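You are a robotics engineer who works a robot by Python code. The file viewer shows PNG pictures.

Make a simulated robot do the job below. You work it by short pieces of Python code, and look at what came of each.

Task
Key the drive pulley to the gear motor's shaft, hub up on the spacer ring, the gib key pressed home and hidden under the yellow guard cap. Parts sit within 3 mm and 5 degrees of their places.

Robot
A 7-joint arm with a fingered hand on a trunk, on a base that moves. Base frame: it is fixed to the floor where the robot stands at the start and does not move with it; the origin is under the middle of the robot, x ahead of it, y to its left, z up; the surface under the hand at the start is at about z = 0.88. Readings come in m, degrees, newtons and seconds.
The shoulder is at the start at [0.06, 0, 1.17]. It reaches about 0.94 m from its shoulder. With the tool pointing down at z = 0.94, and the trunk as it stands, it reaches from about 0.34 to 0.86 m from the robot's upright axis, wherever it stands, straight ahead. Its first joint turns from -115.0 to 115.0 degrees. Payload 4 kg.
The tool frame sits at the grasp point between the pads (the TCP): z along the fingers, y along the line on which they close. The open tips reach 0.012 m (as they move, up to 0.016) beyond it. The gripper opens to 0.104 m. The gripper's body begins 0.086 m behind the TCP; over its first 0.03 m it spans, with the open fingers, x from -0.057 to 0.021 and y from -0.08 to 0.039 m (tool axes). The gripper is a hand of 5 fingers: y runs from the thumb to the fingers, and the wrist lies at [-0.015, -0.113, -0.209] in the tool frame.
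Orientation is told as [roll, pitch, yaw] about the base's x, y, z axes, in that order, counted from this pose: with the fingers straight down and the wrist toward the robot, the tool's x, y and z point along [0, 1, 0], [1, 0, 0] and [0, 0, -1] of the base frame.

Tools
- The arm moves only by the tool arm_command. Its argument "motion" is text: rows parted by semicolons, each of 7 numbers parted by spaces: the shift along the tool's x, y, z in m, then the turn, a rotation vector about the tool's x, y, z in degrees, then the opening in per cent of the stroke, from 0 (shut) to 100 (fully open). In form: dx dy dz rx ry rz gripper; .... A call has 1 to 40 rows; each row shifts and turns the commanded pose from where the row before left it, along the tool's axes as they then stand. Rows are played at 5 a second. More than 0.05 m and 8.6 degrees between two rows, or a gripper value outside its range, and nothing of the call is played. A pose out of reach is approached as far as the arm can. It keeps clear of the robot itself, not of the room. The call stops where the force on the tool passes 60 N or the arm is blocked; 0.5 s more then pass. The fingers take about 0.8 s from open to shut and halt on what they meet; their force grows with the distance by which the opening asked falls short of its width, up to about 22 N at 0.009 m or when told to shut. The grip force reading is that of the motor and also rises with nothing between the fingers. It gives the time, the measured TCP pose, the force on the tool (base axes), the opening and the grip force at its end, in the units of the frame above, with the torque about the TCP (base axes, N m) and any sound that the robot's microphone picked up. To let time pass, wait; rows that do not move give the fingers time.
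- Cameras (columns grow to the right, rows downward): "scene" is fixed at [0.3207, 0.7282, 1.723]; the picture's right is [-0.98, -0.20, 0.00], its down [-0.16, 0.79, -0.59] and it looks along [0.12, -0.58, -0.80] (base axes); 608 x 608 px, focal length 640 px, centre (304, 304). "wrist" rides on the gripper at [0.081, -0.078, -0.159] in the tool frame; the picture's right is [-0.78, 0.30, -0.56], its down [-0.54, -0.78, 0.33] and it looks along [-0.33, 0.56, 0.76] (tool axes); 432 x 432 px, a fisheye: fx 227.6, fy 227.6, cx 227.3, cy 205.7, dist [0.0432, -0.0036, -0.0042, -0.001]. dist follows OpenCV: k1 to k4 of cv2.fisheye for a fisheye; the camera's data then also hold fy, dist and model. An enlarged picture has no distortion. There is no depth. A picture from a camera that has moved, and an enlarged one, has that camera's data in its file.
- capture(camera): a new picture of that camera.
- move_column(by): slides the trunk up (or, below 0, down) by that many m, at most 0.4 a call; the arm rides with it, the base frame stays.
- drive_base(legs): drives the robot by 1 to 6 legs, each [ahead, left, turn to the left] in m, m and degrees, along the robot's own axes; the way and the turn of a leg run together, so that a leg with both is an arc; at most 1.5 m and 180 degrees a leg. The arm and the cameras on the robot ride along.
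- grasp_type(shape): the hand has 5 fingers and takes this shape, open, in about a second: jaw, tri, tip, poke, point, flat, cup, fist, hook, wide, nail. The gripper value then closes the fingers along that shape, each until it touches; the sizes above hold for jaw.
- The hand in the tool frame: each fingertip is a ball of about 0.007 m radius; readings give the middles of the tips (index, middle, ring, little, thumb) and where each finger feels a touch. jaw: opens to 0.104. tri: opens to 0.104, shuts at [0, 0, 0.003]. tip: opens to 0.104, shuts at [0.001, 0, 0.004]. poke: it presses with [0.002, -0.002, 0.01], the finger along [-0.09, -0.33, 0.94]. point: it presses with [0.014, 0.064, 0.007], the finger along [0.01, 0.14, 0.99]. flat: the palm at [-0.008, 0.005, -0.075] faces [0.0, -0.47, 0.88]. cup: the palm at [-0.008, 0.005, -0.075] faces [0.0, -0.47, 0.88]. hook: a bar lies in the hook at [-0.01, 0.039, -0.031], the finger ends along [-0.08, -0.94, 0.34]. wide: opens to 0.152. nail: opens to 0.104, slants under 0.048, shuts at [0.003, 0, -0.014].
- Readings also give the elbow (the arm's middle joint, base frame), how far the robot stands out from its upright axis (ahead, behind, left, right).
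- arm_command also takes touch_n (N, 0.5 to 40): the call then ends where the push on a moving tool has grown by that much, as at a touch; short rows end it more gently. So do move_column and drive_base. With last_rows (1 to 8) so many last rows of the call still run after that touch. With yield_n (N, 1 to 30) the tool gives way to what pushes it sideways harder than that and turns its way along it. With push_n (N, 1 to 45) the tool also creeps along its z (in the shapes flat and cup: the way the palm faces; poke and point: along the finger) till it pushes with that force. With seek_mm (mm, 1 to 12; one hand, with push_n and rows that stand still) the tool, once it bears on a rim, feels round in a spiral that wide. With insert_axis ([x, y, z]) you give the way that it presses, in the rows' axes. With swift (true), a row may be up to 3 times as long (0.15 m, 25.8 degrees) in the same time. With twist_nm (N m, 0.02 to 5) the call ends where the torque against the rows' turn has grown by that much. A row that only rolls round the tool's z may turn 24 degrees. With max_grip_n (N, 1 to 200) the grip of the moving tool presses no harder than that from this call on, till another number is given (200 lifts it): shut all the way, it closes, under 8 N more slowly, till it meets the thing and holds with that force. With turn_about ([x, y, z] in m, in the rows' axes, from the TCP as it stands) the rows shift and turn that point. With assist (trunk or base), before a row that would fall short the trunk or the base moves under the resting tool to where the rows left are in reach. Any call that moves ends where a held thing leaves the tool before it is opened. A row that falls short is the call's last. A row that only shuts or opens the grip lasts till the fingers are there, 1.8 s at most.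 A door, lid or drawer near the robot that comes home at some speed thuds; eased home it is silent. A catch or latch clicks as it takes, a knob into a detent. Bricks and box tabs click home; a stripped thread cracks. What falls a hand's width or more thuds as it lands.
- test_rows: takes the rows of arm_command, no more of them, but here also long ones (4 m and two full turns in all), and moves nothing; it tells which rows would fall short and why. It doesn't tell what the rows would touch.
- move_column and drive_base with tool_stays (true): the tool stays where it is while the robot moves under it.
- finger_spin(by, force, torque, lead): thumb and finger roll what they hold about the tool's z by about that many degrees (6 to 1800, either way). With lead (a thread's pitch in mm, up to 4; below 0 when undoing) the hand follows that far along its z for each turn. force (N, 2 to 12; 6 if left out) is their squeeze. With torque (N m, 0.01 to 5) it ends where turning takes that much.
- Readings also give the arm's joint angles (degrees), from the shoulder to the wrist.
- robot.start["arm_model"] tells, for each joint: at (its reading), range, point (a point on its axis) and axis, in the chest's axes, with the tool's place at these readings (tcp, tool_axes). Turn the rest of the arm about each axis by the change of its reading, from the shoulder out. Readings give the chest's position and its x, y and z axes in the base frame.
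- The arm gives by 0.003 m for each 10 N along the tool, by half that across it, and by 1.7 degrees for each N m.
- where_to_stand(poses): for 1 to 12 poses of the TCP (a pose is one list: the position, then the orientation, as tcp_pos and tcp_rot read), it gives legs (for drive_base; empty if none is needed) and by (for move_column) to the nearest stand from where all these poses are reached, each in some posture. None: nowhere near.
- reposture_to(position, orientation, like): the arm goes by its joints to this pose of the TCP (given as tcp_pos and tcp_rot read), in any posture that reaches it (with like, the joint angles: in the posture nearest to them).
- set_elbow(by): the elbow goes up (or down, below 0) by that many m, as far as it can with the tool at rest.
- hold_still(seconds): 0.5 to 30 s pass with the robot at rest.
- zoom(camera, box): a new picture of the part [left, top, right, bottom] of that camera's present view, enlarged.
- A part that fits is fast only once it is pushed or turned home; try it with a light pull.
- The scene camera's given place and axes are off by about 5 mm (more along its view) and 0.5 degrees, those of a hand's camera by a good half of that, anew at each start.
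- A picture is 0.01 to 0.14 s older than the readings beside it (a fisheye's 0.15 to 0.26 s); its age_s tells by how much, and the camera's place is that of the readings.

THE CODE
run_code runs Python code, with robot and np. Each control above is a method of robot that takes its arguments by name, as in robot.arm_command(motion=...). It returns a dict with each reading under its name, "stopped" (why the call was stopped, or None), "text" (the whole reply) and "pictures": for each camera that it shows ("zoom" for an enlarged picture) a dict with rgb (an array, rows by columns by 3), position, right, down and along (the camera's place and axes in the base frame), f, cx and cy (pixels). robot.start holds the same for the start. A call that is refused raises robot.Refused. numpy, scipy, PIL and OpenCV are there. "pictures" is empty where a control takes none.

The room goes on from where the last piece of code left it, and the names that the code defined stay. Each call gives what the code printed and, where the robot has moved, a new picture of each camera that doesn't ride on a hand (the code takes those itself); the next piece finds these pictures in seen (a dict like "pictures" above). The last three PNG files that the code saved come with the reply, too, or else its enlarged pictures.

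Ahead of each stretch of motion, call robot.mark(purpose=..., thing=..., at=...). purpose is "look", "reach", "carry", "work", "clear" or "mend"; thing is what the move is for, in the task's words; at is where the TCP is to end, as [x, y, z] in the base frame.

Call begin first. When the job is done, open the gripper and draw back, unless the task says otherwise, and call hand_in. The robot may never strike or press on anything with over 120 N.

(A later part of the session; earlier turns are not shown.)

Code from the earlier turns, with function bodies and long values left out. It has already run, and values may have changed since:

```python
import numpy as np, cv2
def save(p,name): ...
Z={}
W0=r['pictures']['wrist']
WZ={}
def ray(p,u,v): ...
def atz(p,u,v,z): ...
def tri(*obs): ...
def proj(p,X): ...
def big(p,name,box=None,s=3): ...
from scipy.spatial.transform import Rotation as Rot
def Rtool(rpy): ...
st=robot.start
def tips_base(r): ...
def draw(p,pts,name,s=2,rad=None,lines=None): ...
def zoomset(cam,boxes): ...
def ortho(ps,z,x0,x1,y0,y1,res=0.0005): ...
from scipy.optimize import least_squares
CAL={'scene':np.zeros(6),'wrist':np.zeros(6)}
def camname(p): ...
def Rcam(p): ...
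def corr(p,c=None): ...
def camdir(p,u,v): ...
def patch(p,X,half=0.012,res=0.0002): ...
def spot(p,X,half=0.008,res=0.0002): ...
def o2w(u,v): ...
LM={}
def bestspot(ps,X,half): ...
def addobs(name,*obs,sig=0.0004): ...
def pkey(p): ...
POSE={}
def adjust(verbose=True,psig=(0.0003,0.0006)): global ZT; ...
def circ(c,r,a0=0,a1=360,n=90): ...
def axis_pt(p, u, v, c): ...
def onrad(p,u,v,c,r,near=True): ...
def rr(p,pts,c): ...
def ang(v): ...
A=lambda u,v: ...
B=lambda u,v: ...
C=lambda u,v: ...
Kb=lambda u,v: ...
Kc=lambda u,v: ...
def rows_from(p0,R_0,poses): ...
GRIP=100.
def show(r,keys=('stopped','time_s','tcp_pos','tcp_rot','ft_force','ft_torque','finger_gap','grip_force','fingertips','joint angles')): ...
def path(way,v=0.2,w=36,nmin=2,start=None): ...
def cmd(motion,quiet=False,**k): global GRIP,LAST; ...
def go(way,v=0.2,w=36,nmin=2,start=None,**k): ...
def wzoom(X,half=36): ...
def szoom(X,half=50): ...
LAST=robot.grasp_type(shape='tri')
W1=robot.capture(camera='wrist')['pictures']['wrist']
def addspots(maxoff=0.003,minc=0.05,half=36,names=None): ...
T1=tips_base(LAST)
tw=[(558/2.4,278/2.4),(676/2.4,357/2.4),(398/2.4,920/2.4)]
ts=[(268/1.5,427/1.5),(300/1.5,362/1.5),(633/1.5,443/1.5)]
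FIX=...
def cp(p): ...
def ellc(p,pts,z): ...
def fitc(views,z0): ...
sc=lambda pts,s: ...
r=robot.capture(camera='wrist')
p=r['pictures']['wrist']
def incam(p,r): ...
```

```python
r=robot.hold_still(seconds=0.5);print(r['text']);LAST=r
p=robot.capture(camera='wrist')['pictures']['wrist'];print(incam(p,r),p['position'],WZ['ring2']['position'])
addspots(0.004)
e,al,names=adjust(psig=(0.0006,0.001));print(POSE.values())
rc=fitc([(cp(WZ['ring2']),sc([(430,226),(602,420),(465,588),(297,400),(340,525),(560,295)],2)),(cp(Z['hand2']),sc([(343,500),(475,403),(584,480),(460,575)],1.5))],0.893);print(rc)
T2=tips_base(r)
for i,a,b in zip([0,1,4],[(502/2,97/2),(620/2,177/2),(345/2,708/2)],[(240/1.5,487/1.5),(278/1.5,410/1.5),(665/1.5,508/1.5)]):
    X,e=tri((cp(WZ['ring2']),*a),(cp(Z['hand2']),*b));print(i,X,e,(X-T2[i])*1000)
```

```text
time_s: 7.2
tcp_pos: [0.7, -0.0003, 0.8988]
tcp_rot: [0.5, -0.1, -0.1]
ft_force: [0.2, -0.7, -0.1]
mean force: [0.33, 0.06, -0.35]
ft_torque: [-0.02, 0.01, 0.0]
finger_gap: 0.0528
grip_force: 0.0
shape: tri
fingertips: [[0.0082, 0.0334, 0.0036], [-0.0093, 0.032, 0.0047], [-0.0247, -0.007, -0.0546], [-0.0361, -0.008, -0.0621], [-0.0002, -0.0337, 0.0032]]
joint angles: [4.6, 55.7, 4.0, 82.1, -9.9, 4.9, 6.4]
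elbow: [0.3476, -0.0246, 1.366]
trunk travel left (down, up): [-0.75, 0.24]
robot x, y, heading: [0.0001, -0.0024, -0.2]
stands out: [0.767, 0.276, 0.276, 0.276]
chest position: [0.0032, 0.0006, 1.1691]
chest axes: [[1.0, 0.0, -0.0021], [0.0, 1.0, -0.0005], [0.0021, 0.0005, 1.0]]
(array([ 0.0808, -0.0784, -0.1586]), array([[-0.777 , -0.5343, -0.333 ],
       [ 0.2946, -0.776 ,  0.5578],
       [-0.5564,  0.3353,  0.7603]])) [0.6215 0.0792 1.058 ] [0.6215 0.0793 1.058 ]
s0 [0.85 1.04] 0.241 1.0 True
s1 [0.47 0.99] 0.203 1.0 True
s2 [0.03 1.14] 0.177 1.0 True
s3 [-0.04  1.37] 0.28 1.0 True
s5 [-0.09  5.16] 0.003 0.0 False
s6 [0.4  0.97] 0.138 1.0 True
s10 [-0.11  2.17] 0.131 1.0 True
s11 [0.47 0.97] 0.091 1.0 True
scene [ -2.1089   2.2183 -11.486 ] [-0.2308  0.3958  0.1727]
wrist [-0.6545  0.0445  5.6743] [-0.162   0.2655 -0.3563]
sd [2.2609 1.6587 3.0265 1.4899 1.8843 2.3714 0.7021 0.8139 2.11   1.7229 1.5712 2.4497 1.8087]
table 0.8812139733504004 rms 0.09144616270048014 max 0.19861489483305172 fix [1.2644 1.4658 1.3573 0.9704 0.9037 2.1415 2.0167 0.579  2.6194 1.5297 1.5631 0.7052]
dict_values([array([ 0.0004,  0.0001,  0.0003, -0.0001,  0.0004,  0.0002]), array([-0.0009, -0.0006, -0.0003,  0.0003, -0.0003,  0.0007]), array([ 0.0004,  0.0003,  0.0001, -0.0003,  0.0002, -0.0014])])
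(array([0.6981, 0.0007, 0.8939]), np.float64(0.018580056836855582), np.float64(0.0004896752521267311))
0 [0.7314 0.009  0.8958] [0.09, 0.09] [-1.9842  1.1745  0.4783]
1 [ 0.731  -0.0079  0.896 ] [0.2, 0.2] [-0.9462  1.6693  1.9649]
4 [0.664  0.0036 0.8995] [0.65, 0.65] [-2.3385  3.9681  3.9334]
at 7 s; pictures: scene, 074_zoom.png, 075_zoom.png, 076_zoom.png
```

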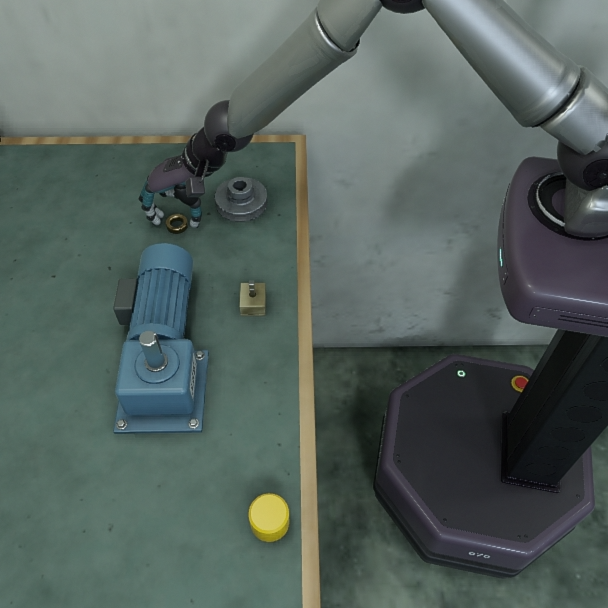

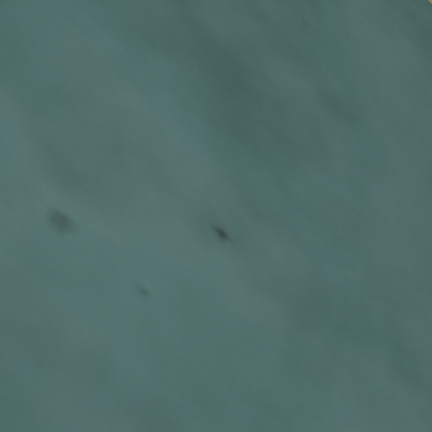

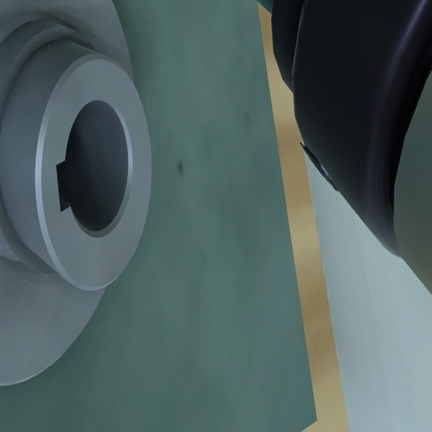

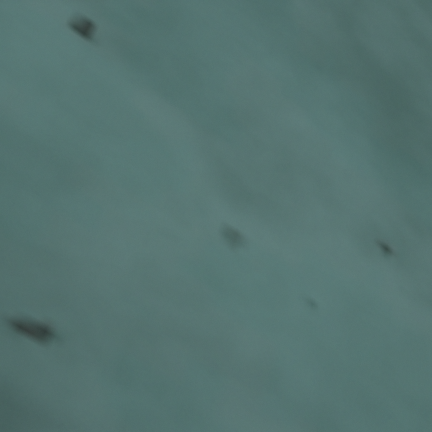

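```python
CP=np.array([0.698,0.001,0.900]);CR=np.array([0.4,-0.15,-0.15])
def mv(way,v=0.2,w=36,nmin=2,extra='',**k):
    global CP,CR
    r=cmd(path(way,v,w,nmin,start=(CP,CR))+extra,**k)
    if r['stopped'] is None: CP=np.array(way[-1][0],float);CR=np.array(way[-1][1],float)
    else: print('STOPPED',r['stopped'])
    return r
r=mv([([0.698,0.001,0.893],[0,0,0],48)],v=0.02,touch_n=3)
if r['stopped'] is None:
    r=cmd('0 0 0 0 0 0 0',max_grip_n=10)
Z['hand3']=szoom([0.698,0.0,0.9],40);WZ['ring3']=wzoom([0.698,0,0.89],50)
big(WZ['ring3'],'a.png',s=2);big(Z['hand3'],'b.png',s=1.5)
```

```text
time_s: 8.3
tcp_pos: [0.7008, -0.0005, 0.8917]
tcp_rot: [0.0, -0.3, -0.1]
ft_force: [-0.2, 0.5, 2.1]
ft_torque: [0.0, 0.04, 0.0]
finger_gap: 0.0496
grip_force: 0.1
shape: tri
fingertips: [[0.0081, 0.0323, 0.0038], [-0.0096, 0.0321, 0.0033], [-0.0252, -0.0074, -0.0555], [-0.0361, -0.008, -0.0621], [0.0001, -0.0316, 0.0031]]
touch: [[0.0141, 0.034, 0.0118], -, -, -, [0.0033, -0.0355, 0.0118]]
joint angles: [3.7, 56.5, 3.0, 81.9, -9.8, 4.3, 6.6]
elbow: [0.3518, -0.0214, 1.3635]
joints allow a turn about the tool's z of: [120.0, -100.0]
trunk travel left (down, up): [-0.75, 0.24]
robot x, y, heading: [0.0001, -0.0024, -0.2]
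stands out: [0.767, 0.276, 0.276, 0.276]
chest position: [0.0031, 0.0006, 1.1691]
chest axes: [[1.0, 0.0, -0.002], [0.0, 1.0, -0.0005], [0.002, 0.0005, 1.0]]
time_s: 9.1
tcp_pos: [0.7013, -0.0005, 0.8921]
tcp_rot: [0.0, -0.4, 0.0]
ft_force: [1.7, -0.5, 3.8]
mean force: [0.31, 0.02, 3.07]
ft_torque: [0.03, -0.03, -0.03]
finger_gap: 0.0325
grip_force: 0.3
shape: tri
fingertips: [[0.0096, 0.0222, 0.0047], [-0.0091, 0.0219, 0.0044], [-0.0252, -0.0074, -0.0555], [-0.0361, -0.008, -0.0621], [0.0, -0.0264, 0.0031]]
touch: [[0.0096, 0.0227, 0.0111], [-0.007, 0.0163, 0.0039], -, -, [0.0013, -0.023, 0.0063]]
joint angles: [3.8, 56.5, 3.0, 81.8, -9.8, 4.3, 6.6]
elbow: [0.3518, -0.0214, 1.3635]
joints allow a turn about the tool's z of: [120.0, -100.0]
trunk travel left (down, up): [-0.75, 0.24]
robot x, y, heading: [0.0001, -0.0024, -0.2]
stands out: [0.761, 0.276, 0.276, 0.276]
chest position: [0.0029, 0.0006, 1.1691]
chest axes: [[1.0, 0.0, -0.0018], [0.0, 1.0, -0.0005], [0.0018, 0.0005, 1.0]]
at 9 s; pictures: scene, a.png, b.png
```

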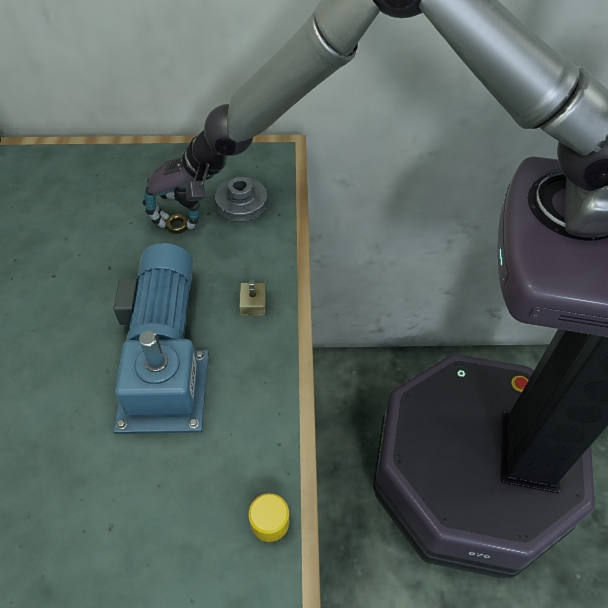

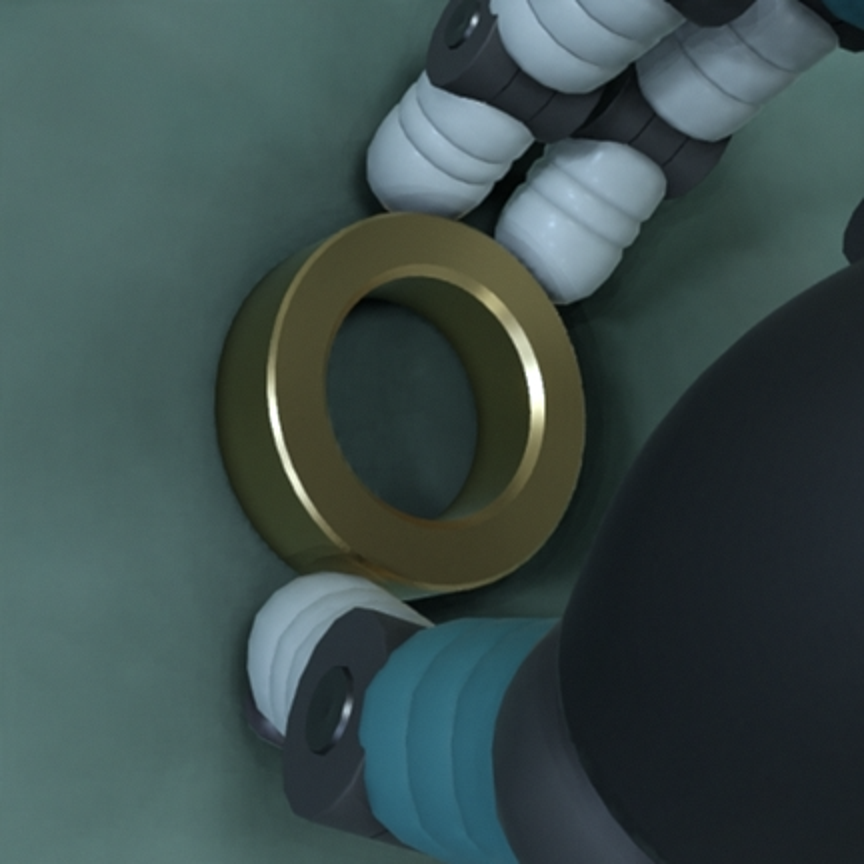

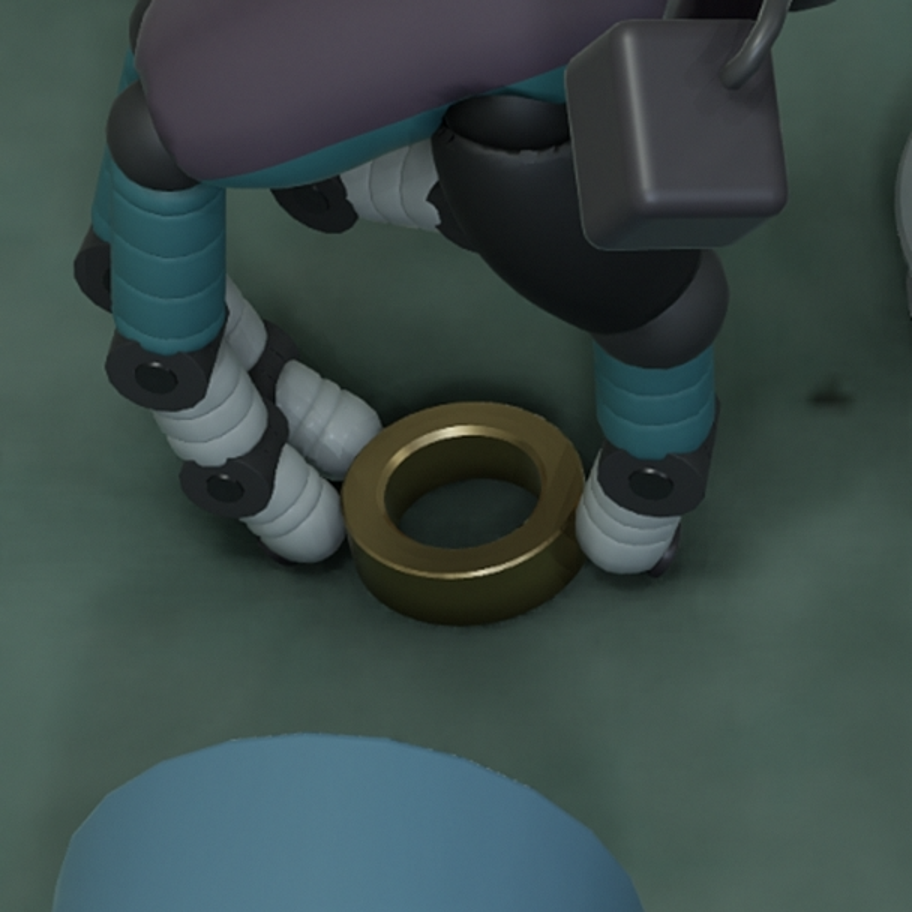

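```python
r=cmd('0 0 -0.001 0 0 0 0; 0 0 0 0 0 0 0; 0 0 0 0 0 0 0',max_grip_n=12);CP[2]+=0.001
WZ['ring3']=wzoom([0.698,0,0.89],50);big(WZ['ring3'],'a.png',s=2)
```

```text
time_s: 10.5
tcp_pos: [0.7003, -0.0002, 0.8919]
tcp_rot: [0.0, -0.3, 0.0]
ft_force: [0.3, -0.8, 1.1]
mean force: [-0.08, -0.41, 1.47]
ft_torque: [0.0, -0.05, -0.02]
finger_gap: 0.0298
grip_force: 11.9
shape: tri
fingertips: [[0.0087, 0.0208, 0.0042], [-0.0096, 0.0194, 0.0041], [-0.0238, -0.0071, -0.0642], [-0.036, -0.0071, -0.0688], [0.0001, -0.0258, 0.0029]]
touch: [[0.0081, 0.017, 0.0056], [-0.0087, 0.0162, 0.0042], -, -, [-0.0004, -0.0206, 0.0028]]
joint angles: [3.6, 56.4, 2.9, 81.9, -9.8, 4.4, 6.7]
elbow: [0.3498, -0.0184, 1.3647]
joints allow a turn about the tool's z of: [120.0, -100.0]
trunk travel left (down, up): [-0.75, 0.24]
robot x, y, heading: [0.0001, -0.0024, -0.2]
stands out: [0.759, 0.276, 0.276, 0.276]
chest position: [0.003, 0.0006, 1.1691]
chest axes: [[1.0, 0.0, -0.0019], [0.0, 1.0, -0.0005], [0.0019, 0.0005, 1.0]]
at 10 s; pictures: scene, a.png
```

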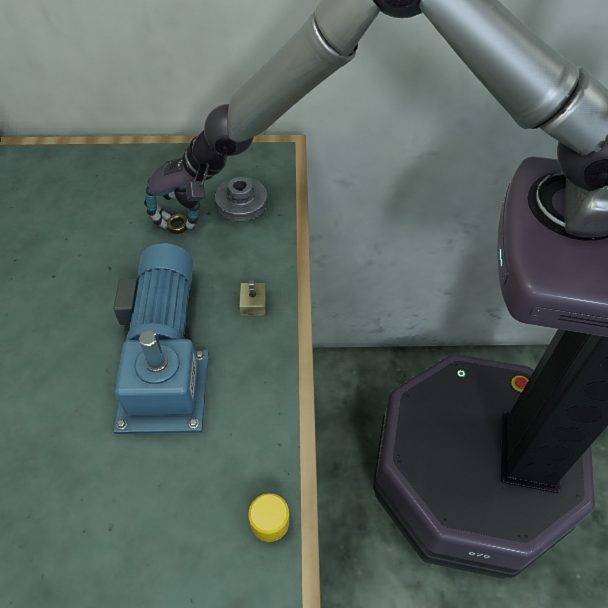

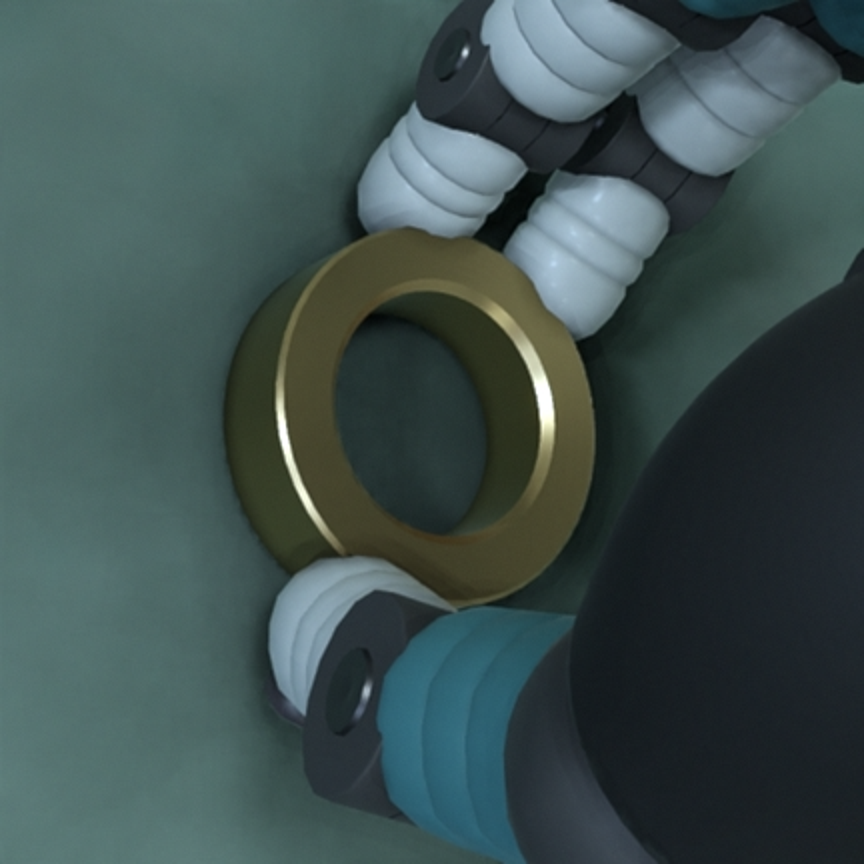

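```python
robot.mark(purpose='carry',thing='spacer ring',at=[0.611,0.325,0.981])
r=mv([([0.698,0.001,0.925],[0,0,0],0),([0.685,0.04,1.01],[0,0,4],0),([0.64,0.22,1.07],[0,0,19],0),([0.6115,0.3253,1.050],[0,0,25],0)],v=0.18)
r=robot.hold_still(seconds=0.5);LAST=r;print(r['tcp_pos'],r['tcp_rot'])
WZ['r4']=wzoom([0.61,0.325,1.035],50);Z['r4']=szoom([0.61,0.325,1.03],45)
W4=robot.capture(camera='wrist')['pictures']['wrist']
big(WZ['r4'],'a.png',s=2.4);big(Z['r4'],'b.png',s=1.7);big(W4,'c.png',s=2)
```

```text
time_s: 14.1
tcp_pos: [0.6141, 0.3261, 1.0463]
tcp_rot: [-0.1, 0.1, 24.8]
ft_force: [0.1, -0.2, -1.2]
ft_torque: [0.02, -0.03, 0.02]
finger_gap: 0.0307
grip_force: 11.8
shape: tri
fingertips: [[0.0087, 0.0208, 0.0042], [-0.0096, 0.0198, 0.0034], [-0.0251, -0.0052, -0.0656], [-0.0365, -0.0063, -0.07], [0.0001, -0.0258, 0.0029]]
touch: [[0.0072, 0.0155, 0.0037], [-0.0084, 0.0164, 0.0033], -, -, [-0.0002, -0.0205, 0.003]]
joint angles: [-26.9, 40.3, 4.5, 80.8, -14.9, 22.6, 16.4]
elbow: [0.2616, 0.1002, 1.4351]
joints allow a turn about the tool's z of: [110.0, -110.0]
trunk travel left (down, up): [-0.75, 0.24]
robot x, y, heading: [0.0001, -0.0024, -0.2]
stands out: [0.675, 0.276, 0.363, 0.276]
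chest position: [0.0025, 0.0016, 1.1695]
chest axes: [[1.0, 0.0, -0.0017], [0.0, 1.0, -0.0015], [0.0017, 0.0015, 1.0]]
[0.6138, 0.3265, 1.0461] [-0.2, -0.1, 25.0]
at 15 s; pictures: scene, a.png, b.png, c.png
```

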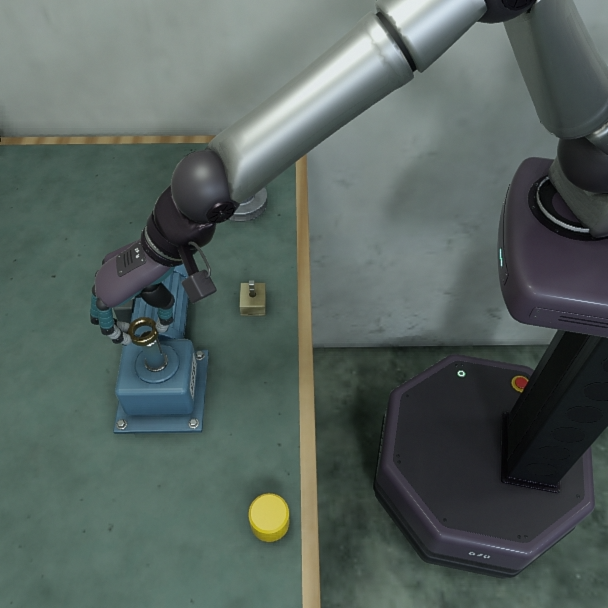

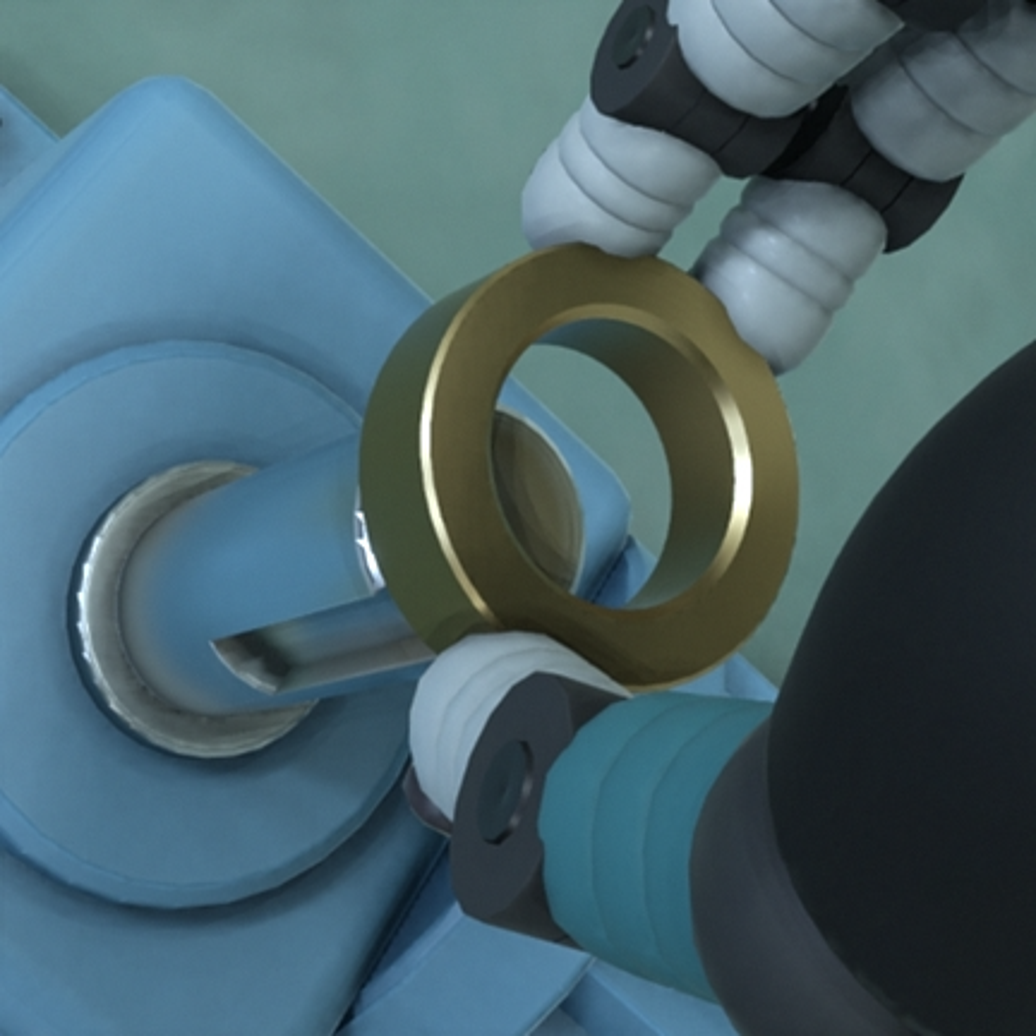

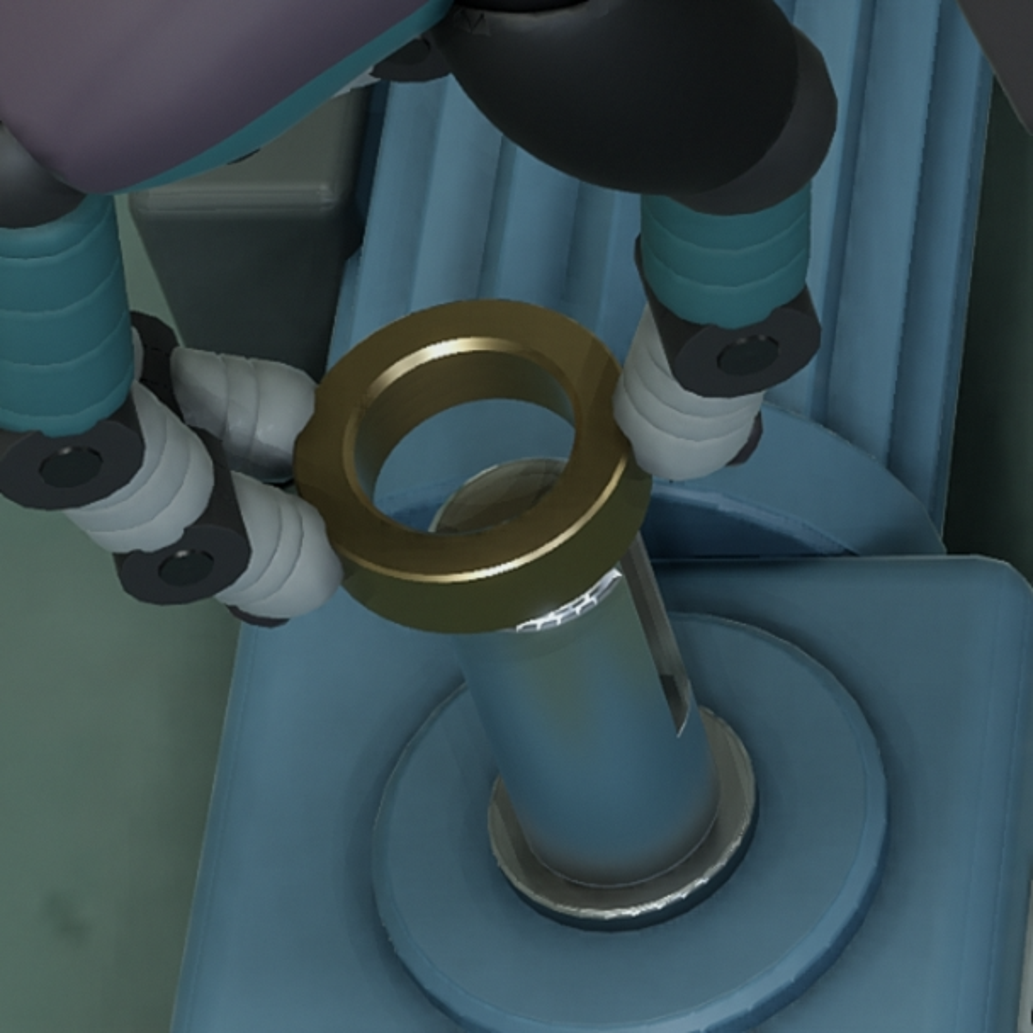

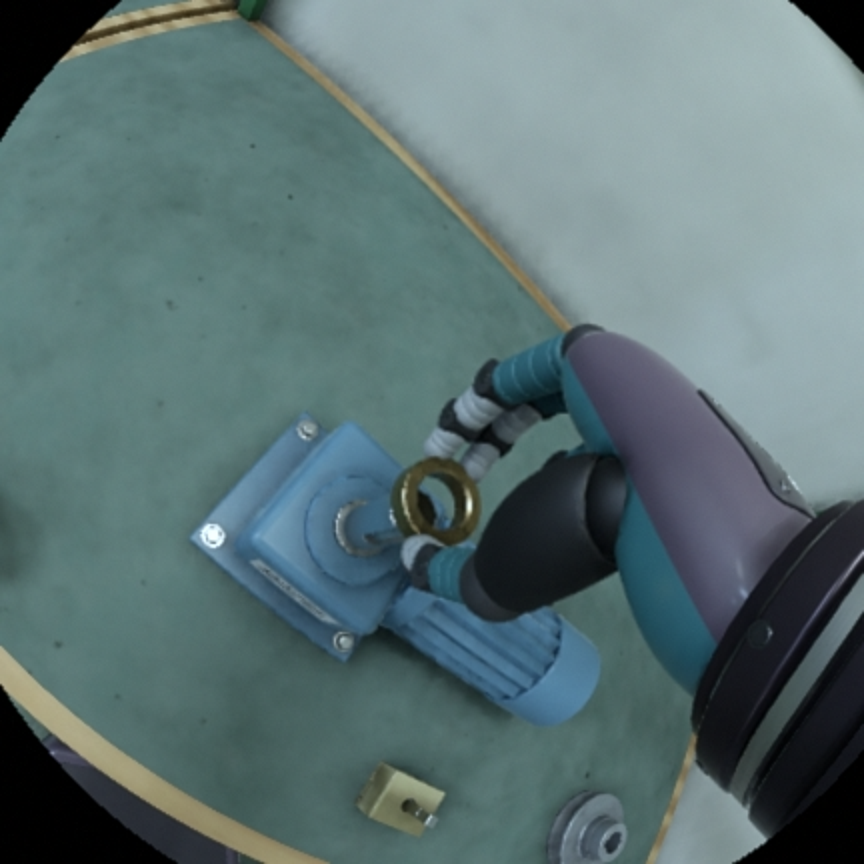

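```python
addspots(0.005)
addobs('kb1',(Z['shaft'],*A(607,657)),(WZ['shaft'],*B(274,577)),(WZ['r4'],210/2.4,641/2.4))
addobs('kb2',(Z['shaft'],*A(627,548)),(WZ['shaft'],*B(396,631)),(WZ['r4'],274/2.4,693/2.4),sig=0.0008)
e,al,names=adjust(psig=(0.0006,0.001));print(list(POSE.values())[-1],POSE[pkey(WZ['r4'])])
def axesof(t):
    R=Rot.from_rotvec([t[0],t[1],0]).as_matrix();return R
def circ3(c,t,r,h,a0=0,a1=360,n=120):
    return np.array(c)+circ([0,0,h],r,a0,a1,n)@axesof(t).T
def cres(p,pts,c,t,r,h):
    R=axesof(t);n=R[:,2];cc=np.array(c)+h*n;out=[]
    for u,v in pts:
        o,d=ray(p,u,v);X=o+d*((cc-o)@n)/(d@n);w=X-cc;rad=w/np.linalg.norm(w);tan=np.cross(n,rad);m=np.cross(d,tan);m/=np.linalg.norm(m)
        out.append((np.linalg.norm(w)-r)*abs(rad@m))
    return out
w=cp(WZ['r4']);s=cp(Z['r4'])
E=[(w,sc([(580,243),(798,470),(770,620),(700,680)],2.4),'to'),(w,sc([(426,430),(440,530),(485,612),(440,355)],2.4),'th'),(w,sc([(360,470),(385,580),(375,385),(420,640)],2.4),'bo'),
(w,sc([(490,450),(520,550),(600,603),(510,365)],2.4),'in'),(w,sc([(742,465),(722,385),(730,535),(600,312)],2.4),'ih'),(w,sc([(672,490),(645,400),(655,570),(560,347)],2.4),'ib'),
(s,sc([(490,298),(400,318),(590,333),(295,470)],1.7),'to'),(s,sc([(450,578),(520,560),(590,515),(380,572)],1.7),'th'),(s,sc([(450,633),(380,613),(620,560),(648,495)],1.7),'bo'),
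(s,sc([(460,346),(390,376)],1.7),'ih'),(s,sc([(505,398),(430,419),(385,462),(560,412)],1.7),'ib'),(s,sc([(435,533),(520,512),(565,465),(375,503)],1.7),'in')]
def rmodel(x):
    Ro,Ri,H=x[5:8];return dict(to=(Ro-.0001,-.0004),th=(Ro-.0003,-.0003),bo=(Ro,-H+.0005),ih=(Ri+.0005,-.0005),ib=(Ri,-H+.001),**{'in':(Ri,-.001)})
def f(x):
    m=rmodel(x);return np.concatenate([cres(p,pts,x[:3],x[3:5],*m[k]) for p,pts,k in E])*1000
sol=least_squares(f,[.612,.325,1.047,0,0,.0185,.0123,.012],x_scale=1e-3,loss='soft_l1',f_scale=0.2);x=sol.x
print(x,np.degrees(x[3:5]),sol.fun.round(2));RX=x
print('bottom centre',x[:3]-x[7]*axesof(x[3:5])[:,2])
print('shaft',LM['shaft'])
Ls=[circ3(x[:3],x[3:5],*v) for k,v in rmodel(x).items() if k in('to','bo','ib','in')]
sh=LM['shaft'];Ls2=[circ(sh-[0,0,.001],0.0118),circ(sh-[0,0,.0575],0.0118)]
draw(w,None,'a.png',s=2.4,lines=Ls+Ls2);draw(s,None,'b.png',s=1.7,lines=Ls+Ls2)
```

```text
s0 [-1.03 -3.26] -0.0 0.0 False
s1 [-3.37 -3.56] 0.167 0.43 False
s2 [-1.87 -0.15] 0.175 1.0 True
s3 [-1.74 -0.13] 0.255 1.0 True
s6 [ 2.53 -3.63] 0.004 0.0 False
s7 [-1.85 -0.54] 0.122 1.0 True
s8 [-1.91 -0.69] 0.101 1.0 True
s9 [-1.71 -0.68] 0.067 1.0 True
s11 [-2.19  5.37] 0.939 0.11 False
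scene [-0.6486  1.8552 -9.6455] [-0.2185  0.3226  0.049 ]
wrist [-0.3679  0.5368  6.875 ] [-0.0921  0.2394 -0.4722]
sd [1.8538 1.4863 2.0679 1.3818 1.5277 1.8129 0.6447 0.7211 1.7719 1.3846 1.3615 1.8417 1.6873]
table 0.8803360724782117 rms 0.14098508457886944 max 0.6697455679703735 fix [1.3097 1.1847 1.198  1.1171 0.8373 1.52   2.1722 0.4304 2.7698 1.3716 1.9573 0.7321]
[ 0.0002 -0.0002  0.0002  0.0002  0.0002  0.0002] [ 0.0002 -0.0002  0.0002  0.0002  0.0002  0.0002]
[ 0.6122  0.3248  1.0473 -0.0177  0.0098  0.019   0.0122  0.0117] [-1.0133  0.5635] [-0.14 -0.28  0.27  0.14  0.01  0.1   0.11  0.07  0.04  0.02  0.04  0.26  0.2   0.37 -0.13  0.38 -0.19  0.28 -0.47 -0.09 -0.19  0.2  -0.12 -0.1
  0.09  0.13 -0.3   0.04 -0.13 -0.34 -0.11  0.25 -0.03 -0.15 -0.03 -0.48  0.04  0.2  -0.01 -0.1   0.17  0.22  0.06 -0.21 -0.25 -0.04]
bottom centre [0.6121 0.3246 1.0356]
shaft [0.6094 0.3242 1.0255]
at 15 s; pictures: a.png, b.png
```

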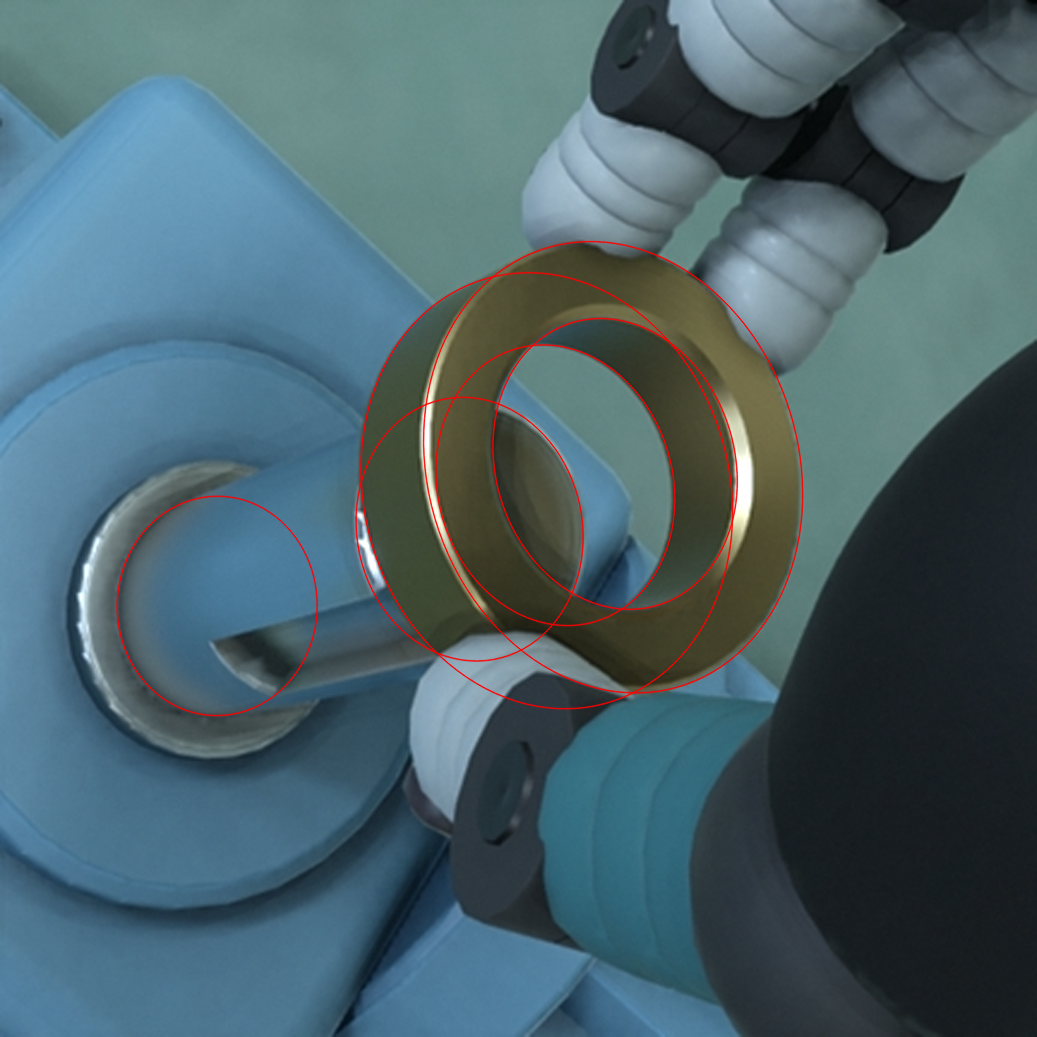

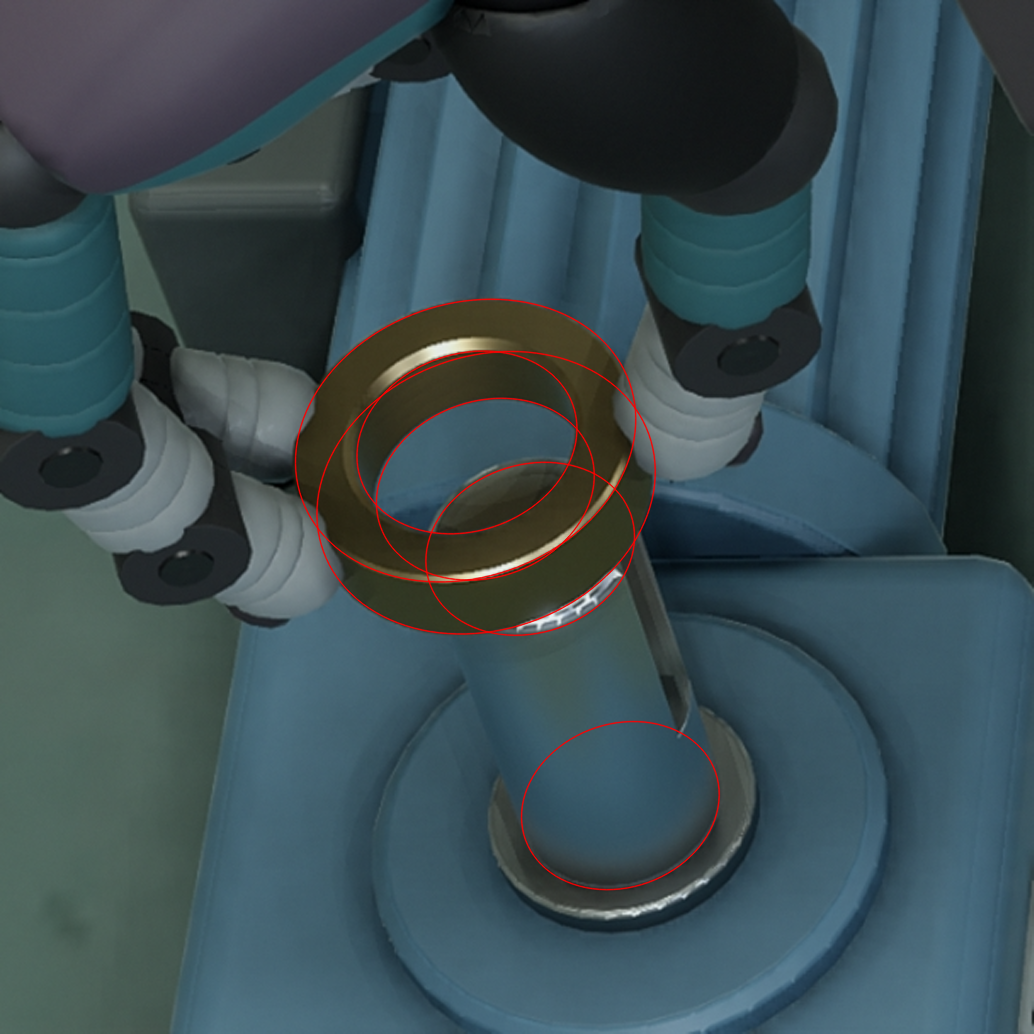

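```python
def rel(d,dr=(0,0,0),g=None): return (CP+np.array(d),CR+np.array(dr),GRIP if g is None else g)
def rotbase(rpy,rv): return Rot.from_matrix(Rot.from_rotvec(rv,degrees=True).as_matrix()@Rot.from_euler('xyz',rpy,degrees=True).as_matrix()).as_euler('xyz',degrees=True)
r=mv([(CP+[-0.0027,-0.0005,-0.007],rotbase(CR,[0.6,-0.3,0]),0)],v=0.02)
WZ['r5']=wzoom([0.61,0.325,1.035],50);Z['r5']=szoom([0.61,0.325,1.03],45)
def ringlines(c,t): return [circ3(c,t,*v) for k,v in rmodel(RX).items() if k in('to','bo','ib','in')]
exp=np.r_[sh[:2],RX[2]-0.007]
def cpl(p,ref): return corr(p,CAL['wrist']+POSE[pkey(ref)])
draw(cpl(WZ['r5'],WZ['r4']),None,'a.png',s=2.4,lines=ringlines(exp,[0,0])+Ls2);draw(cp(Z['r5']),None,'b.png',s=1.7,lines=ringlines(exp,[0,0])+Ls2)
```

```text
time_s: 15.6
tcp_pos: [0.6112, 0.3234, 1.04]
tcp_rot: [0.3, -0.5, 25.0]
ft_force: [0.3, 0.8, -0.4]
ft_torque: [-0.05, 0.0, 0.01]
finger_gap: 0.0307
grip_force: 11.9
shape: tri
fingertips: [[0.0087, 0.0208, 0.0042], [-0.0096, 0.0198, 0.0034], [-0.0251, -0.0052, -0.0656], [-0.0365, -0.0063, -0.07], [0.0001, -0.0258, 0.0029]]
touch: [[0.0074, 0.0161, 0.0033], [-0.0079, 0.0157, 0.0036], -, -, [-0.0001, -0.0211, 0.0027]]
joint angles: [-26.9, 40.1, 4.3, 82.4, -14.9, 20.5, 16.7]
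elbow: [0.2597, 0.1042, 1.439]
joints allow a turn about the tool's z of: [110.0, -110.0]
trunk travel left (down, up): [-0.75, 0.24]
robot x, y, heading: [0.0001, -0.0024, -0.2]
stands out: [0.672, 0.276, 0.362, 0.276]
chest position: [0.0025, 0.0016, 1.1695]
chest axes: [[1.0, 0.0, -0.0017], [0.0, 1.0, -0.0016], [0.0017, 0.0016, 1.0]]
at 16 s; pictures: scene, a.png, b.png
```

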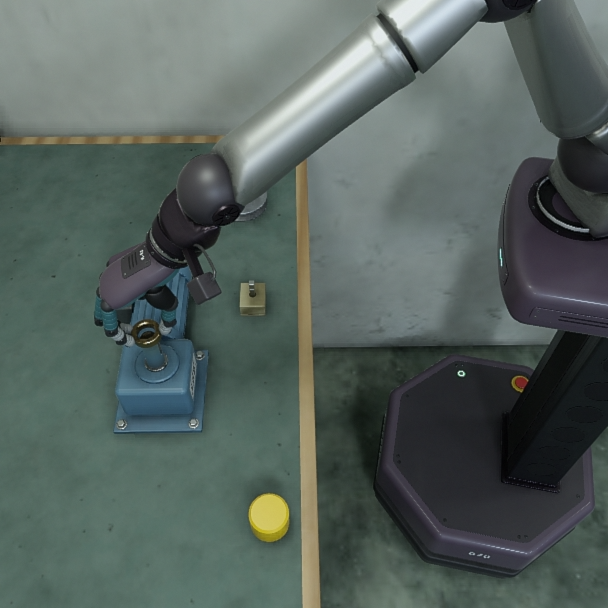

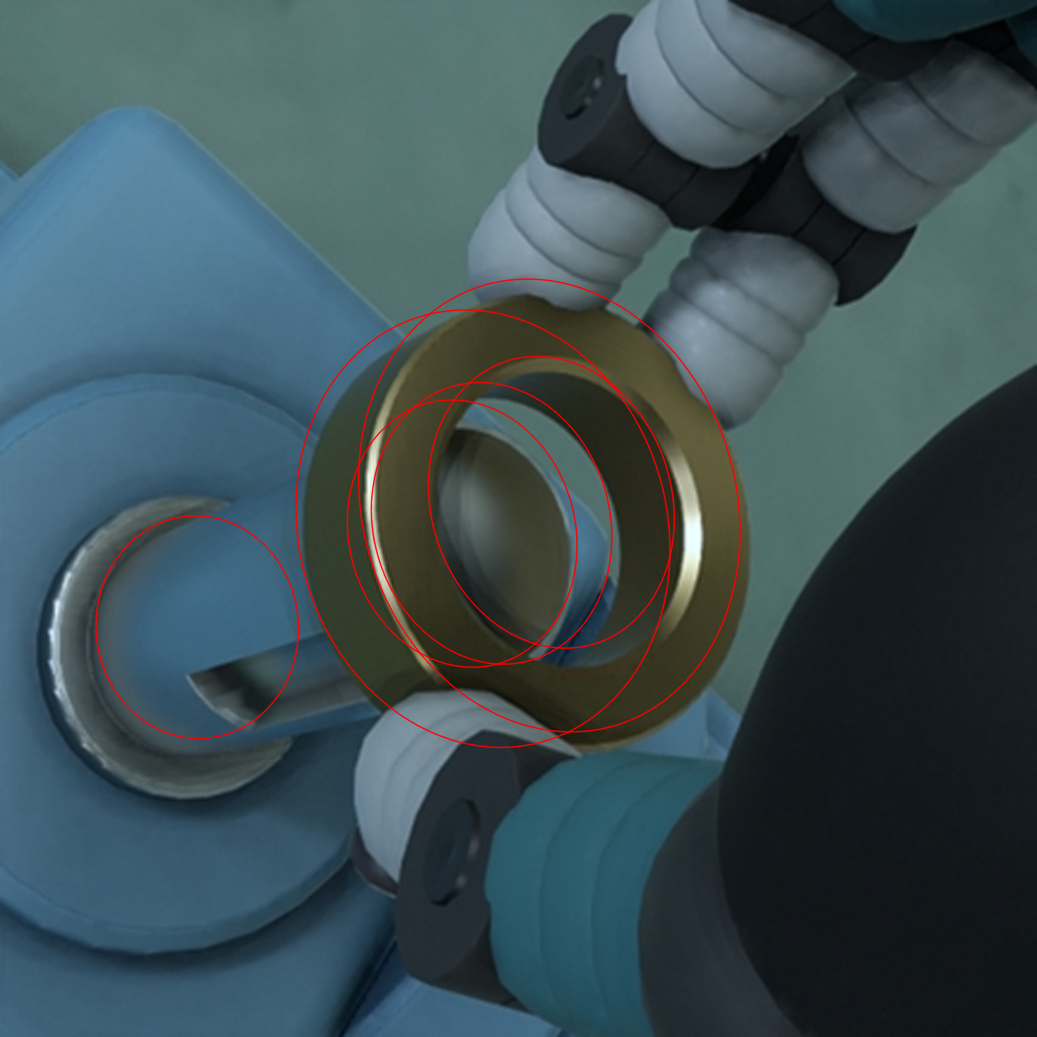

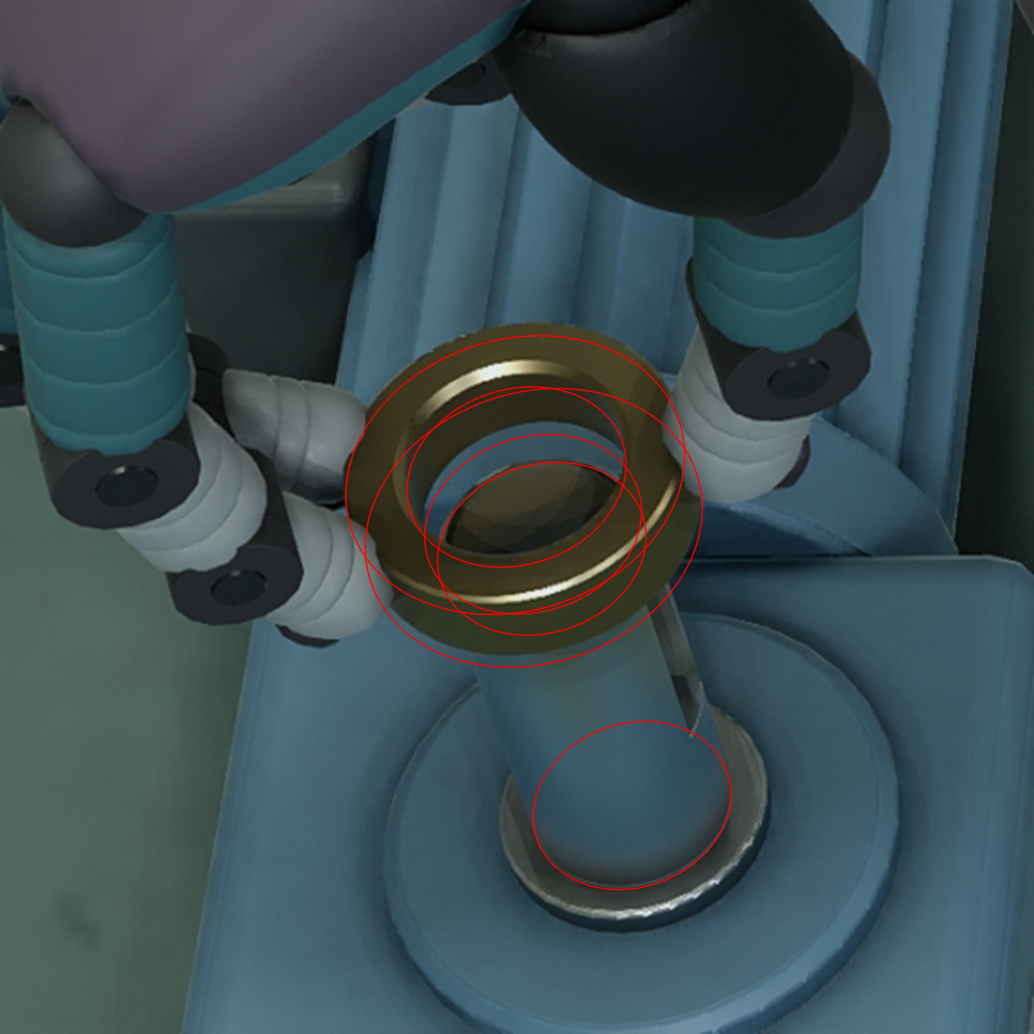

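```python
def quietadd(**k):
    import io,contextlib
    with contextlib.redirect_stdout(io.StringIO()): n=addspots(**k)
    return n
print(quietadd(maxoff=0.005))
addobs('kb1',(WZ['r5'],187/2.4,677/2.4));addobs('kb2',(WZ['r5'],252/2.4,728/2.4),sig=0.0008)
e,al,names=adjust(psig=(0.001,0.002));print(POSE[pkey(WZ['r4'])],POSE[pkey(WZ['r5'])]);sh=LM['shaft']
def carry(X,pa,pb):
    Ra,Rb=Rcam(pa),Rcam(pb);return pb['position']+Rb@Ra.T@(X-pa['position'])
w=cp(WZ['r4']);s=cp(Z['r4']);E=[(w if camname(p)=='wrist' or p['position'][2]<1.5 else s,pts,k) if False else ((w if p['position'][2]<1.5 else s),pts,k) for p,pts,k in E]
sol=least_squares(f,RX,x_scale=1e-3,loss='soft_l1',f_scale=0.2);RX=sol.x;print(RX,np.degrees(RX[3:5]))
w5=cp(WZ['r5']);c5=carry(RX[:3],w,w5);n5=Rcam(w5)@Rcam(w).T@axesof(RX[3:5])[:,2];t5=np.array([-n5[1],n5[0]])
print('ring top',c5,np.degrees(t5),'bottom',c5-0.012*n5,'shaft',sh)
Ls2=[circ(sh-[0,0,.001],0.0118),circ(sh-[0,0,.0575],0.0118)]
draw(w5,None,'a.png',s=2.4,lines=ringlines(c5,t5)+Ls2);draw(cp(Z['r5']),None,'b.png',s=1.7,lines=ringlines(c5,t5)+Ls2)
```

```text
5
scene [ 0.2543  1.4034 -8.4445] [-0.2219  0.2812 -0.0287]
wrist [-0.2783  0.5762  6.932 ] [-0.06    0.201  -0.5351]
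sd [1.9894 1.5226 2.4574 1.4172 1.678  2.1081 0.6672 0.7617 1.8731 1.6382 1.6559 2.2243 1.9185]
table 0.8804869106911558 rms 0.14667141084531377 max 0.7765391475127608 fix [1.3617 1.035  1.279  1.0444 0.9712 1.4172 2.1451 0.2843 2.7253 1.3246 2.0393 0.6686]
[0.0001 0.0003 0.0001 0.0001 0.     0.0001] [ 0.0006 -0.0012  0.0002 -0.0003  0.0012 -0.0004]
[ 0.6117  0.3245  1.0473 -0.0182  0.0101  0.0189  0.0122  0.0117] [-1.0404  0.5779]
ring top [0.6091 0.3235 1.0425] [-0.503   0.2535] bottom [0.609  0.3233 1.0305] shaft [0.6088 0.3238 1.0255]
at 16 s; pictures: a.png, b.png
```

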